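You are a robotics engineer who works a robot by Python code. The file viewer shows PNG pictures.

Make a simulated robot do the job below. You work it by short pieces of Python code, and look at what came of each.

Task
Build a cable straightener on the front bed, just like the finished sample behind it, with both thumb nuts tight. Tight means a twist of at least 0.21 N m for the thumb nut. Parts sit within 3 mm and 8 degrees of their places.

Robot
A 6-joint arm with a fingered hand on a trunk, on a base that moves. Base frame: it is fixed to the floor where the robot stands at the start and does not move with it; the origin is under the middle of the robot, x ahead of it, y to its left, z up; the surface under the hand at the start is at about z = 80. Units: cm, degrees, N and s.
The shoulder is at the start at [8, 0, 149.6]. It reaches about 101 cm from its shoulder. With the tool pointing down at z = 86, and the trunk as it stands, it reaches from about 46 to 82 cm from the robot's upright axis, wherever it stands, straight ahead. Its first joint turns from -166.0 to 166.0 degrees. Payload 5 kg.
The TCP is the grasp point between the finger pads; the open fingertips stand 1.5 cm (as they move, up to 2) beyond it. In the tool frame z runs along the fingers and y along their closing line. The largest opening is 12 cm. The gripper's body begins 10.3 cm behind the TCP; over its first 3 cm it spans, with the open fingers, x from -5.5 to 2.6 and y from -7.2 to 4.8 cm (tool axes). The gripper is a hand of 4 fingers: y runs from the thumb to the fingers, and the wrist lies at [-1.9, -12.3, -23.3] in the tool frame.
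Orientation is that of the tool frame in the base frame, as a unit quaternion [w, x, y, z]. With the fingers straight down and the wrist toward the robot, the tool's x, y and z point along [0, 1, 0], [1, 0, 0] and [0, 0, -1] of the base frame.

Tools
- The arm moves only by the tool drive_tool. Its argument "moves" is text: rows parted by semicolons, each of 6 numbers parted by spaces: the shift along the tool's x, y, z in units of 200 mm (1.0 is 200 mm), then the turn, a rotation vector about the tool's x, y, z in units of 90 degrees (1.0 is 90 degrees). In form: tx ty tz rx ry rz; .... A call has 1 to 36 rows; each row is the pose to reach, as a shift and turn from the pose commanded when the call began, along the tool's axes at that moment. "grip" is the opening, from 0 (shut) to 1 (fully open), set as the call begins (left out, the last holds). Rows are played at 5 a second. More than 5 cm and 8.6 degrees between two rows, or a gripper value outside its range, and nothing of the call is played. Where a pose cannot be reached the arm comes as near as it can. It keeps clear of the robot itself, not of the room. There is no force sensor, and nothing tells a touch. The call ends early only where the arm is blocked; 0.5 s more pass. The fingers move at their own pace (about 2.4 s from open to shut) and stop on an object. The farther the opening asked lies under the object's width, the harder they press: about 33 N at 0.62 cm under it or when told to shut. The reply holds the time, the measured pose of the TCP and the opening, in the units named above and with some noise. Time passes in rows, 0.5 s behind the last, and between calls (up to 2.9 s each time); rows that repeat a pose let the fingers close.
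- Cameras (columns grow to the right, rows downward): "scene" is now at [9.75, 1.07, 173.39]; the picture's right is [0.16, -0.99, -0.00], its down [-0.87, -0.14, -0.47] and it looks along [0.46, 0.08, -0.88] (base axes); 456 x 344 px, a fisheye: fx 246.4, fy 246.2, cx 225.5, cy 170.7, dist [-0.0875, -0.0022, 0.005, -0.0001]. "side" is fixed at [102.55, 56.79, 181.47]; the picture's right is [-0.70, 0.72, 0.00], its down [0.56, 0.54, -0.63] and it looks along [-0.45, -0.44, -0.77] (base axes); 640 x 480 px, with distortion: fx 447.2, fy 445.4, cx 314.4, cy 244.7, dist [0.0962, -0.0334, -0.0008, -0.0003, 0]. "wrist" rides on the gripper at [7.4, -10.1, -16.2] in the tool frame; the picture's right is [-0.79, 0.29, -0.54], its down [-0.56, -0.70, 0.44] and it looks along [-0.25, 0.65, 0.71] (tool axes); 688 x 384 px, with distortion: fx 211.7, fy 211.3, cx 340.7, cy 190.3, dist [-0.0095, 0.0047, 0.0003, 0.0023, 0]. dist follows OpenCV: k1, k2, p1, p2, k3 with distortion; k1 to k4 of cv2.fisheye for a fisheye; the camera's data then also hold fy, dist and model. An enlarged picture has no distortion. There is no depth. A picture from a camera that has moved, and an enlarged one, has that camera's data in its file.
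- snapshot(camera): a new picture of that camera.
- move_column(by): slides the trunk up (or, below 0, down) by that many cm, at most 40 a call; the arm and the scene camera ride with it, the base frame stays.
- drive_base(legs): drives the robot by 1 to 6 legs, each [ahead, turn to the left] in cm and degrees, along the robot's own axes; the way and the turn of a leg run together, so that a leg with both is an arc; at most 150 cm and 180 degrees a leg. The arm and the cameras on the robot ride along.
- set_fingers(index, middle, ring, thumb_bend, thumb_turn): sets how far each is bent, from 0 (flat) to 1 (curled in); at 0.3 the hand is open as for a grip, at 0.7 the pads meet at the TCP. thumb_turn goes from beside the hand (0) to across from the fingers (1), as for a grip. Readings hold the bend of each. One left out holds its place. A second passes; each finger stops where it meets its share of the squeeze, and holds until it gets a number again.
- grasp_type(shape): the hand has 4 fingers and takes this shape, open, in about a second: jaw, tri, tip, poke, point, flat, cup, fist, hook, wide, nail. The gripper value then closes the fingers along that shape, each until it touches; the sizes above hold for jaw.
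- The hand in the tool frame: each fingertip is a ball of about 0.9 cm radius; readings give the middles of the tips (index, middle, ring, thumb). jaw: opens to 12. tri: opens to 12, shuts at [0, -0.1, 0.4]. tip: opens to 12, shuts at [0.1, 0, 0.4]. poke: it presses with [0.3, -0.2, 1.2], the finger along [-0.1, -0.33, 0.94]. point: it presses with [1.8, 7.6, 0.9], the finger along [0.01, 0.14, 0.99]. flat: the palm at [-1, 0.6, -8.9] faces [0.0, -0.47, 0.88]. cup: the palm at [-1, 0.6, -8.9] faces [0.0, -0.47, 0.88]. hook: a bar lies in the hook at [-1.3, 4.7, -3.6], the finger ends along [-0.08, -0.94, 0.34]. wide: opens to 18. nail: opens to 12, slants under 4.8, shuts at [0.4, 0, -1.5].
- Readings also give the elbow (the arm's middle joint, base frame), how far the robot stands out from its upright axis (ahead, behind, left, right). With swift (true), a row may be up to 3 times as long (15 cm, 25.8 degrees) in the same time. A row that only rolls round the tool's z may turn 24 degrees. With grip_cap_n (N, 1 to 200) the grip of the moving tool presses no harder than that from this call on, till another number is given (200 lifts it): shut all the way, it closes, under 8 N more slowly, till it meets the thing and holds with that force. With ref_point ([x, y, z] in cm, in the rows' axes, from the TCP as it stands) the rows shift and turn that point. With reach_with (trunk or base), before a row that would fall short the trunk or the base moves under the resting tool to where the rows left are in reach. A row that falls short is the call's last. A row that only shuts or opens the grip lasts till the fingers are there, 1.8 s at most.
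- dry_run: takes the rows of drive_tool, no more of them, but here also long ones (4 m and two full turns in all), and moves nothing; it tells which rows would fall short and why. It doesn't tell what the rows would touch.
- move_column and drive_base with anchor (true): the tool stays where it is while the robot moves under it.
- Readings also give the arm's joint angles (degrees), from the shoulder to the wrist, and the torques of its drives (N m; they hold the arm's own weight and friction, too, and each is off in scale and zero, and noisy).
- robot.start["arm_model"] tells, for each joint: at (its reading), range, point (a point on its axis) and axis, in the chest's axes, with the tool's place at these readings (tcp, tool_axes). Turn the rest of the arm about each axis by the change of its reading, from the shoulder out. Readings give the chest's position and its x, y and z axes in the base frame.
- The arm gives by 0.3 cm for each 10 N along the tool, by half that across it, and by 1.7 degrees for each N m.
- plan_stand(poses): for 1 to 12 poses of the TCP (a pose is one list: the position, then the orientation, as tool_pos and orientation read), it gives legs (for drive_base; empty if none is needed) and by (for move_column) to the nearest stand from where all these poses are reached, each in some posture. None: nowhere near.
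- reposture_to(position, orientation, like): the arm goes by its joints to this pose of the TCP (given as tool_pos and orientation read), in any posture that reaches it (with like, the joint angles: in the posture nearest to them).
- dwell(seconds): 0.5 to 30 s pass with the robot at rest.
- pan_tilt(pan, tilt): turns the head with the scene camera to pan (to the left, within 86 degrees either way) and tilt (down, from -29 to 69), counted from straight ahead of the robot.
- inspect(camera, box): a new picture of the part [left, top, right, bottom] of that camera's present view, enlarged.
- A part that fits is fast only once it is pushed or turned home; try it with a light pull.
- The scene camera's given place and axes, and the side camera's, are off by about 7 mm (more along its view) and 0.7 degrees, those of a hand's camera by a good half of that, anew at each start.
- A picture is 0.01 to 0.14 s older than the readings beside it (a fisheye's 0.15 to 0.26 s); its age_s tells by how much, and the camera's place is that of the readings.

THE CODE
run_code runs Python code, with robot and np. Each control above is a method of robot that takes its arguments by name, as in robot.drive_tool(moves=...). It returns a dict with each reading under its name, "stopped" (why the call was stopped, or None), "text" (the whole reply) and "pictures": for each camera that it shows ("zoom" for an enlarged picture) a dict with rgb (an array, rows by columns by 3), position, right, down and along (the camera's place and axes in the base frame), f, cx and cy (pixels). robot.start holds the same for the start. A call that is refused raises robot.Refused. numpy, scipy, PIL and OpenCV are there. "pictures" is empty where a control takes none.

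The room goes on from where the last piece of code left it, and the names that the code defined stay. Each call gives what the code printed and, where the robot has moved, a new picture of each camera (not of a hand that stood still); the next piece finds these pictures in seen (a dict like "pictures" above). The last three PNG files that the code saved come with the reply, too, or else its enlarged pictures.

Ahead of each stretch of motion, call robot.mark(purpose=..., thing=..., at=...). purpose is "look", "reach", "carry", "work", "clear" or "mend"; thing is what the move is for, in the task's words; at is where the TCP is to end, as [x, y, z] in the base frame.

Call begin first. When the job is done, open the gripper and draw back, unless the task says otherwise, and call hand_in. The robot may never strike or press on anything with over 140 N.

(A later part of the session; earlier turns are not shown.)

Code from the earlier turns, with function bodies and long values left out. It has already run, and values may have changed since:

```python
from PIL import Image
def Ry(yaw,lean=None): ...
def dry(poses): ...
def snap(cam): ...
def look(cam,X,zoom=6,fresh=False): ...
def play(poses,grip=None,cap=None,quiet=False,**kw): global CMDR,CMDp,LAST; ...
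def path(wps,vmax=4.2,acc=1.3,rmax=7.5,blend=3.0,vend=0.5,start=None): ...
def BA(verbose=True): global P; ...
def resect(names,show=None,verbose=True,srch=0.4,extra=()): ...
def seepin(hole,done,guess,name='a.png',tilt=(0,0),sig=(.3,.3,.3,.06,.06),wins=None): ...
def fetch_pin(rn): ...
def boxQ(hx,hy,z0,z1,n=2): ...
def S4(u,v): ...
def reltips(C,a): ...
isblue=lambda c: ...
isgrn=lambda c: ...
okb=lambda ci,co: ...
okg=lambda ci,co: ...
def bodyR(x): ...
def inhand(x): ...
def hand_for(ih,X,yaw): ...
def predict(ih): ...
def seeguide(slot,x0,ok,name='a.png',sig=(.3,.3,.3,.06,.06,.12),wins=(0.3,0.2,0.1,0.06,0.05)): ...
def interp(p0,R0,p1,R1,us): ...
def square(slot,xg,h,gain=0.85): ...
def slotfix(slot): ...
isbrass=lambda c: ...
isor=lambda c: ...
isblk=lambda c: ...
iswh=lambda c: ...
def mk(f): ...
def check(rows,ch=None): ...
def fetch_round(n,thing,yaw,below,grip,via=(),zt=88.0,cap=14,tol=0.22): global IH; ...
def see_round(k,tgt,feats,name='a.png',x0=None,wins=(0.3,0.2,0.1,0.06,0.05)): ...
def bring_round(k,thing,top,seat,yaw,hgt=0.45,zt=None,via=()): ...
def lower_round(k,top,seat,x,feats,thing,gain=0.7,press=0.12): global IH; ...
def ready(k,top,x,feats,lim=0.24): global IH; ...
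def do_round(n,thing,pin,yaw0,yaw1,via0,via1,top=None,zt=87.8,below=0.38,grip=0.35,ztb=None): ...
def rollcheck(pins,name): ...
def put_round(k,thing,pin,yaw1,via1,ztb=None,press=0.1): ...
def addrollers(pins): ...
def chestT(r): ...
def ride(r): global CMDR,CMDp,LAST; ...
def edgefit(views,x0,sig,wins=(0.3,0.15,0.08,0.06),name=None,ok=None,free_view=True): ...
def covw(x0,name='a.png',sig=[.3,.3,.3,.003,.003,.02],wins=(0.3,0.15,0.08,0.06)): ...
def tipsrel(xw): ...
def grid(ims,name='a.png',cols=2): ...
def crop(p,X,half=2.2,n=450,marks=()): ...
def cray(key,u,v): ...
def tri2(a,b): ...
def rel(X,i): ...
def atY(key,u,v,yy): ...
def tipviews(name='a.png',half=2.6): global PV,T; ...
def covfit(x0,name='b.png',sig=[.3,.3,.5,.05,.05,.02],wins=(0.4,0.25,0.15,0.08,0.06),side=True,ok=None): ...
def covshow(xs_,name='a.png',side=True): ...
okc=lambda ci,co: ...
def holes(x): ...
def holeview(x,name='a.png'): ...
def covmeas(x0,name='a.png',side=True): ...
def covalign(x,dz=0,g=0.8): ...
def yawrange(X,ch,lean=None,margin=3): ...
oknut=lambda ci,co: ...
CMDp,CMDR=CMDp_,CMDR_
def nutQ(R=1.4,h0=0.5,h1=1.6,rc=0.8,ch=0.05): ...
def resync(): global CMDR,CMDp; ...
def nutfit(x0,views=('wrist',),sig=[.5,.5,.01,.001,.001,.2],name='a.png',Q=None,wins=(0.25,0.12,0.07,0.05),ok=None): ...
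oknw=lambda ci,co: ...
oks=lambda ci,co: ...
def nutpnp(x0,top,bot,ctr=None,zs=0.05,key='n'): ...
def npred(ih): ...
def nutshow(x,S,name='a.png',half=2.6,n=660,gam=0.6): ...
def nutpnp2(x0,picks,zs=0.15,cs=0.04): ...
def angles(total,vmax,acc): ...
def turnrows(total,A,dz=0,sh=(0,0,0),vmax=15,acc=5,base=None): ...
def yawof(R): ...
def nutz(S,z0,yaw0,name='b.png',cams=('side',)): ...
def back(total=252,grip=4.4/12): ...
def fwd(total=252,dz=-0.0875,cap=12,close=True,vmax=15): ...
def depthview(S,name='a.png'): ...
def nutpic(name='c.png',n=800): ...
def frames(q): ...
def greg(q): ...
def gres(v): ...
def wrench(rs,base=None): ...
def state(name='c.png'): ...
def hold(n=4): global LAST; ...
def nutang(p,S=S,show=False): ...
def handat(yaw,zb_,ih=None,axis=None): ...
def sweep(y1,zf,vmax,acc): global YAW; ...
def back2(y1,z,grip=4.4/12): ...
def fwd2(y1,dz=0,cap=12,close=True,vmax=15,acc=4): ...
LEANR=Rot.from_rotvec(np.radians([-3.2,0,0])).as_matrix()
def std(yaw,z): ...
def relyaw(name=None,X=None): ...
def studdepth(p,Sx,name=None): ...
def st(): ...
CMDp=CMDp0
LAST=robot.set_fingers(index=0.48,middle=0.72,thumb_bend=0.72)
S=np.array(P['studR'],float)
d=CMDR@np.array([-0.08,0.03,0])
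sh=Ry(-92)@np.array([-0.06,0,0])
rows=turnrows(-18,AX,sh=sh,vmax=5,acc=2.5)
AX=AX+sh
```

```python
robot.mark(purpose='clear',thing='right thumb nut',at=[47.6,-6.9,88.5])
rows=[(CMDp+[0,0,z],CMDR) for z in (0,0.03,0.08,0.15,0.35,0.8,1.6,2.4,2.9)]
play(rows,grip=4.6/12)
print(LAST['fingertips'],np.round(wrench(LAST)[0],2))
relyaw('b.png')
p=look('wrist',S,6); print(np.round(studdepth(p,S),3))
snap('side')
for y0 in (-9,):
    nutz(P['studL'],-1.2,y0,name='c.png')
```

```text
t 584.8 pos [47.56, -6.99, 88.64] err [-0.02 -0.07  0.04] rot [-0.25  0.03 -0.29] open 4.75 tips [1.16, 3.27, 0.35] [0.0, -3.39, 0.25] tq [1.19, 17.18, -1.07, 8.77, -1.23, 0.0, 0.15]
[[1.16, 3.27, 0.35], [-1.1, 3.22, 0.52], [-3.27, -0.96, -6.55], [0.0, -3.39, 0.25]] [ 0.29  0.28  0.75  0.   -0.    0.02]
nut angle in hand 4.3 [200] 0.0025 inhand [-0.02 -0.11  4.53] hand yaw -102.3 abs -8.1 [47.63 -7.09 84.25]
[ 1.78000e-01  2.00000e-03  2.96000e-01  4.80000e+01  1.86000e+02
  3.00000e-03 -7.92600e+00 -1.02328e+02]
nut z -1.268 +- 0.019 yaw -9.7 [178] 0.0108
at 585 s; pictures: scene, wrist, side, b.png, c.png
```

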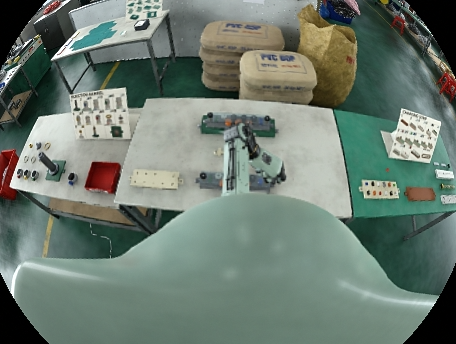

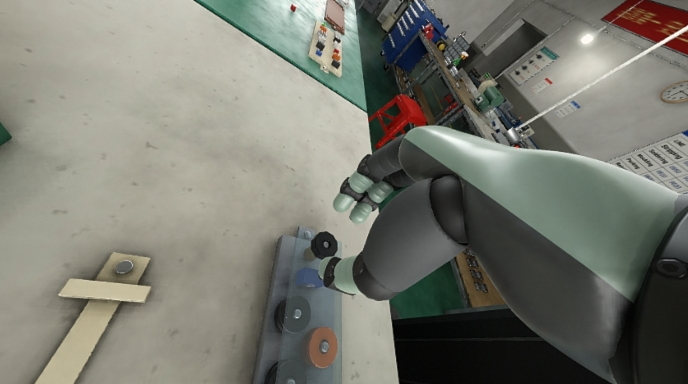

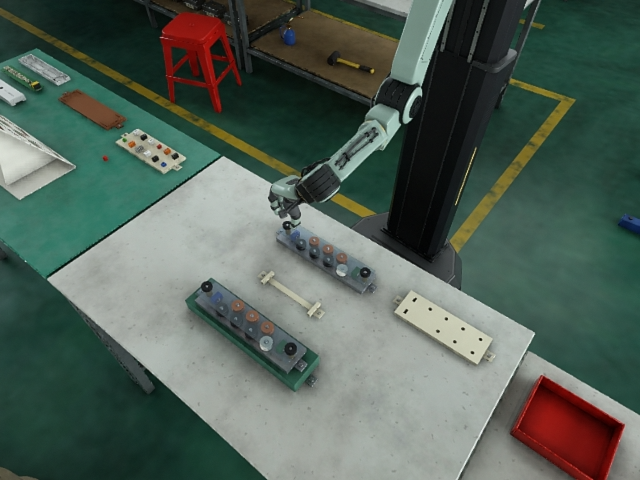

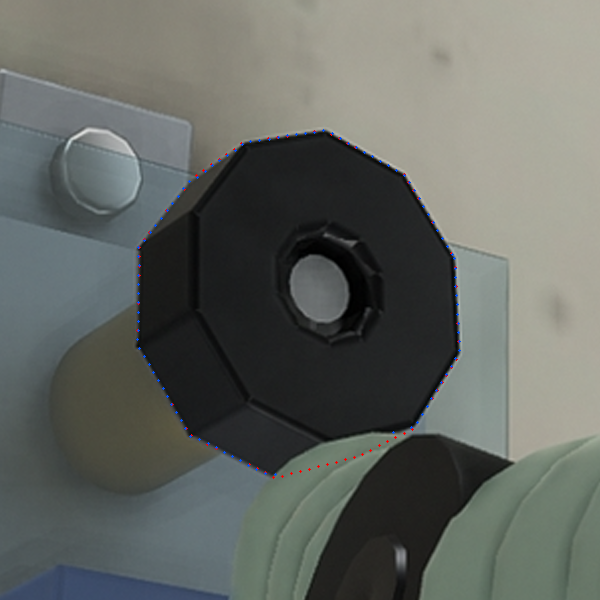

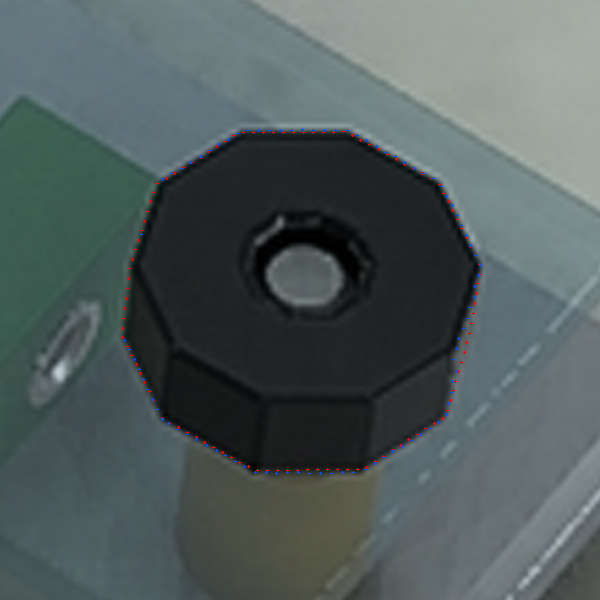

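```python
pe=np.array([41.0,-19.0,102.0]); Re=Ry(-85)@LEANR
rows=path([(CMDp+[0,-0.3,5.0],CMDR),(pe,Re)],vmax=4.0,acc=1.2,blend=4.0)
print(len(rows),check(rows),dry(rows)['text'])
robot.mark(purpose='clear',thing='cable straightener',at=[float(v) for v in pe])
play(rows,grip=1.0)
snap('side')
ims=[]
for X in ((P['studL']+P['studR'])/2+[0,0,-2.5],(P['sstudL']+P['sstudR'])/2+[0,0,-2.5]):
    p=look('side',X,3.2); im,M=crop(p,X,19,1100); ims.append(im[170:930])
Image.fromarray(np.vstack(ims)).save('a.png')
snap('scene'); X=(P['studL']+P['studR']+P['sstudL']+P['sstudR'])/4
p=look('scene',X,3); Image.fromarray(p['rgb']).resize((1000,int(1000*p['rgb'].shape[0]/p['rgb'].shape[1])),Image.LANCZOS).save('b.png')
```

```text
8 (np.float64(0.0), array([  -8.,    5.,   77.,  -43., -110.,   61.]), array([   8.,   17.,  114.,  -39., -104.,  103.])) every row is in reach
fingertips at the last pose, as now bent (base frame): [[42.5, -22.1, 101.8], [40.2, -22.3, 101.7], [37.6, -18.0, 108.4], [40.7, -15.6, 101.5]]
t 586.8 pos [41.37, -19.15, 102.01] err [ 0.37 -0.15  0.01] rot [-0.13  0.13 -0.3 ] open 11.88 tips [1.16, 6.91, 0.39] [-0.03, -7.04, 0.16] tq [0.22, 13.39, -0.86, 9.28, -1.24, 1.13, 0.17]
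at 587 s; pictures: scene, wrist, side, a.png, b.png
```

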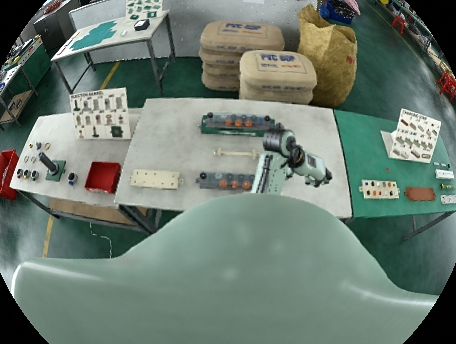

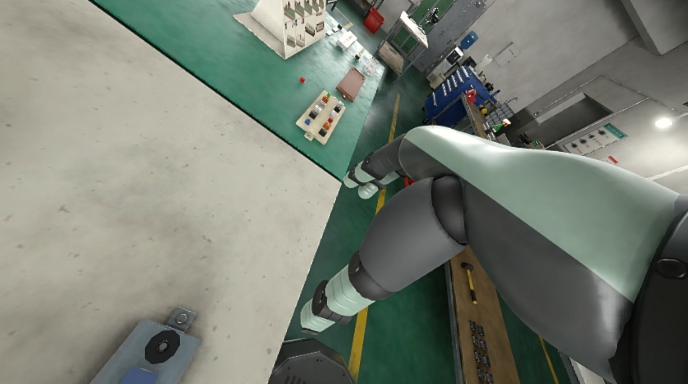

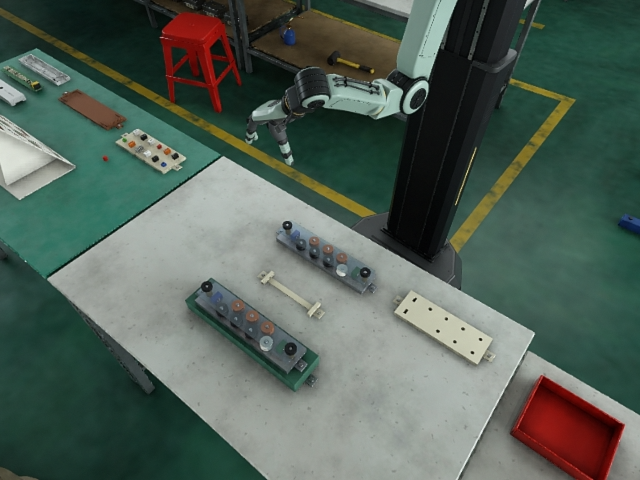

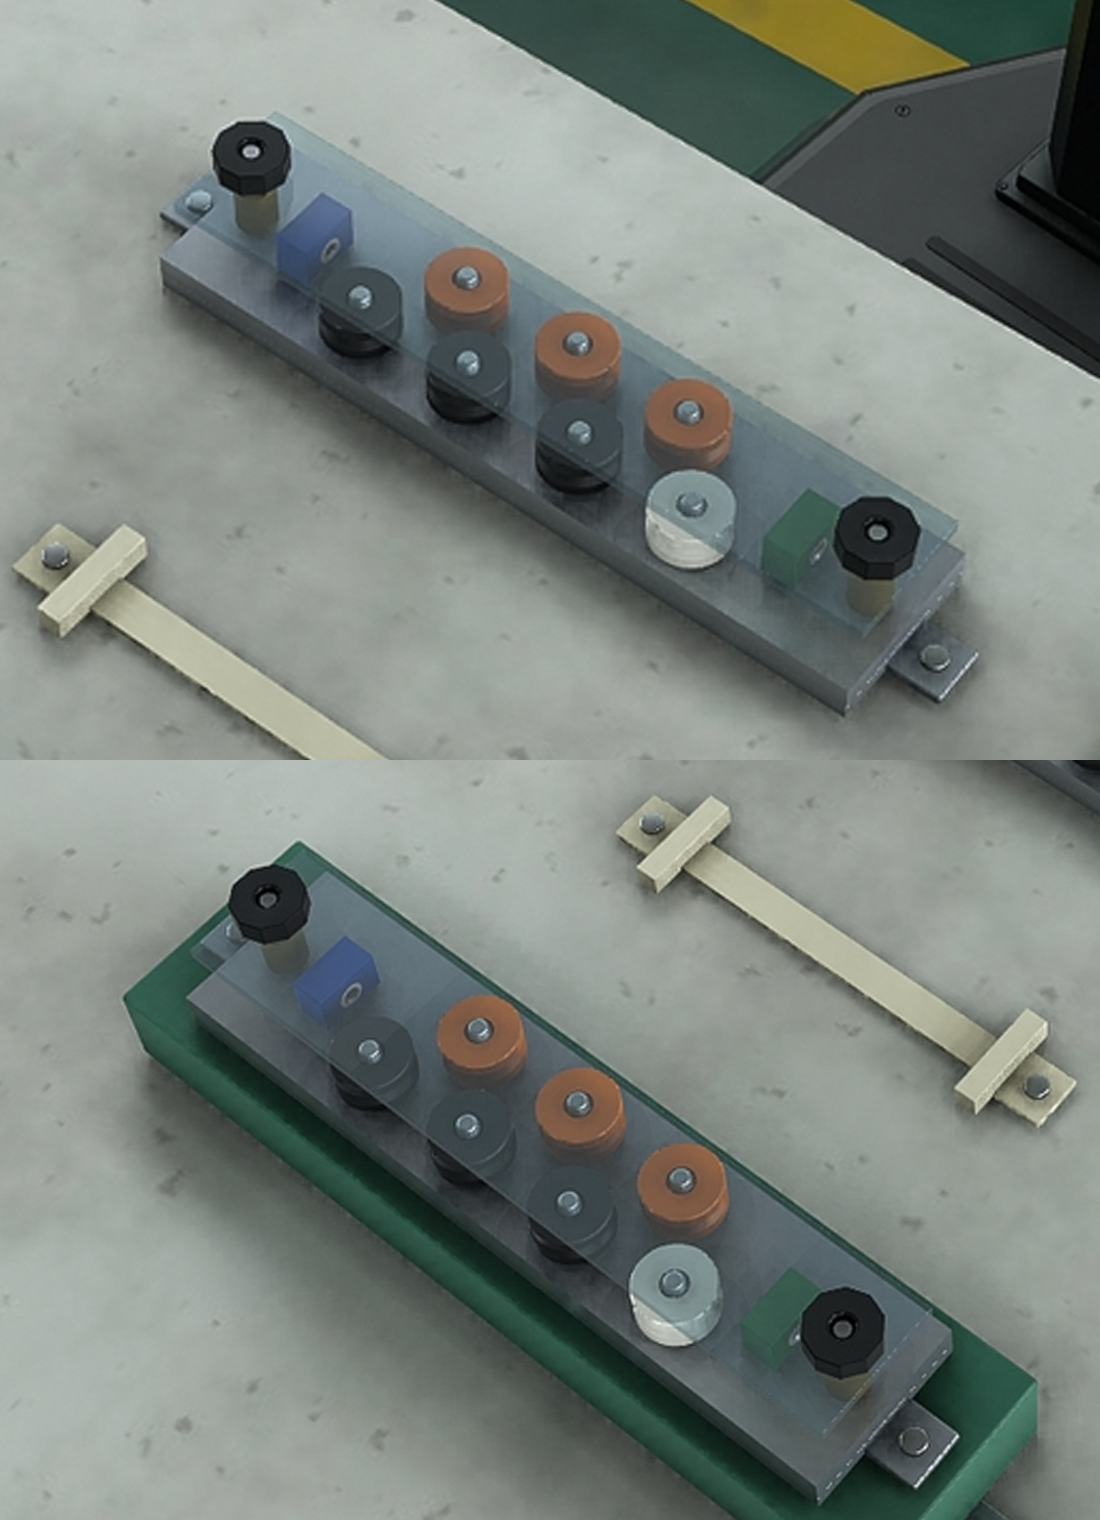

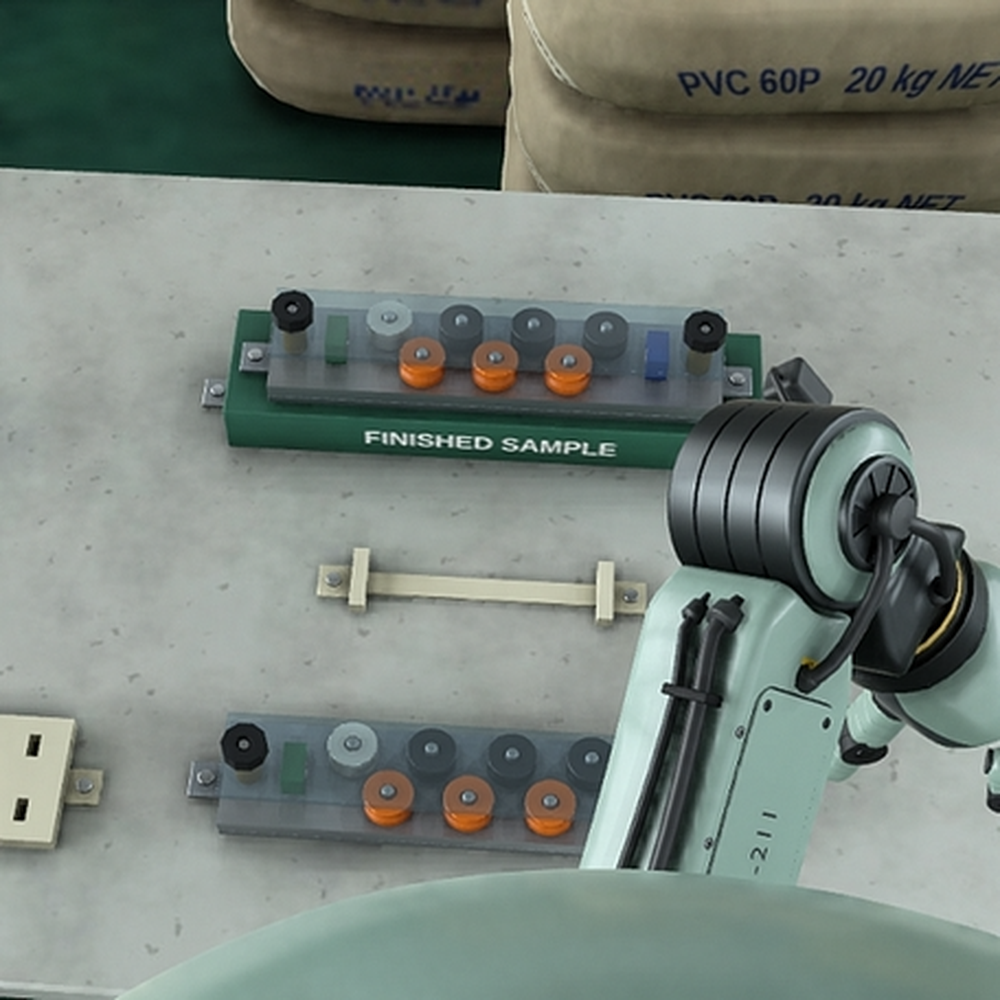

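```python
snap('side'); ims=[]
for k,y0s in (('studL',(-9,)),('studR',(-8,)),('sstudL',(-12,0,12)),('sstudR',(-12,0,12))):
    print(k)
    for y0 in y0s: nutz(P[k],-1.22,y0,name='c.png')
    X=P[k]+[0,0,-1.2]; p=look('side',X,6); im,M=crop(p,X,4.0,500); ims.append((255*(im/255.)**0.7).astype(np.uint8))
Image.fromarray(np.vstack([np.hstack(ims[:2]),np.hstack(ims[2:])])).save('a.png')
import os; os.remove('c.png')
```

```text
studL
nut z -1.267 +- 0.019 yaw -9.6 [177] 0.0101
studR
nut z -1.234 +- 0.022 yaw -8.0 [185] 0.006
sstudL
nut z -1.274 +- 0.028 yaw -15.1 [187] 0.0345
nut z -1.263 +- 0.025 yaw 6.0 [182] 0.0063
nut z -1.262 +- 0.027 yaw 6.2 [182] 0.0071
sstudR
nut z -1.265 +- 0.02 yaw -9.6 [199] 0.0284
nut z -1.252 +- 0.026 yaw 4.9 [200] 0.0117
nut z -1.252 +- 0.024 yaw 6.1 [201] 0.0112
at 587 s; pictures: a.png
```

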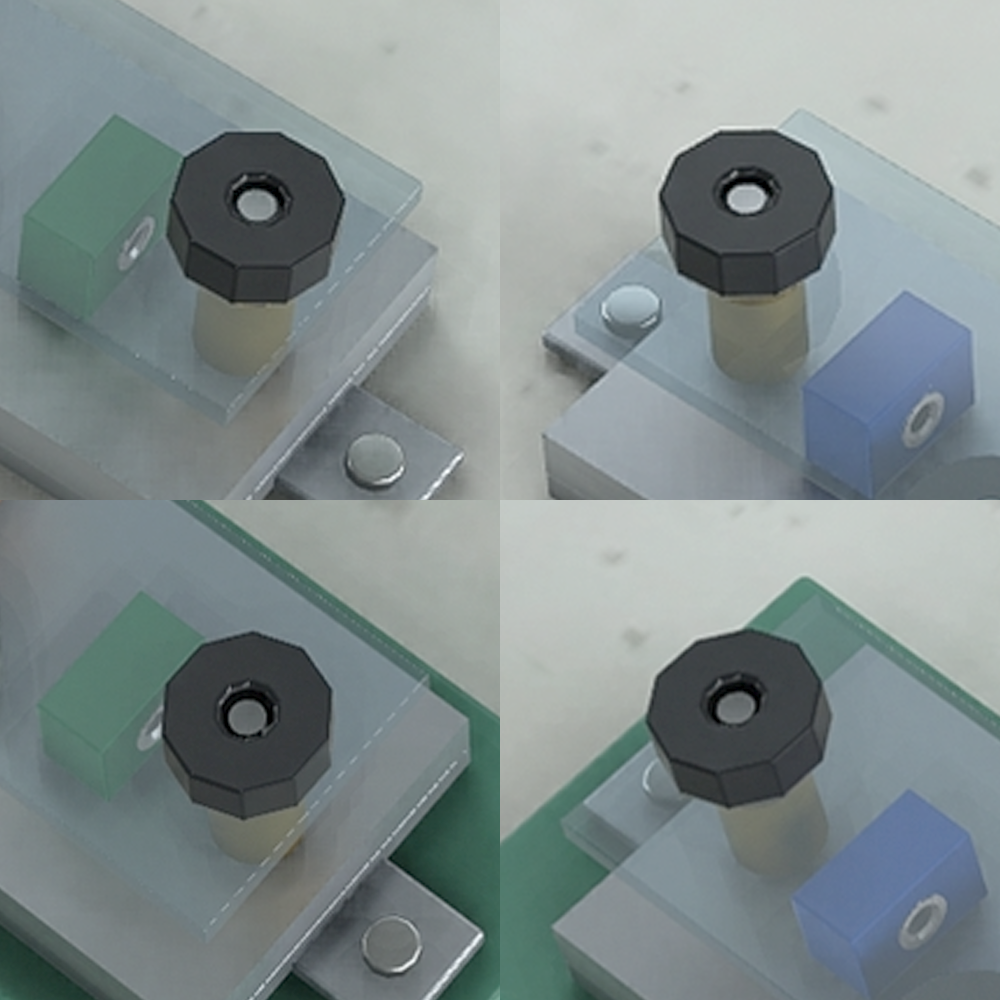

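Request:
hand_in()

```text
Handed in.
```

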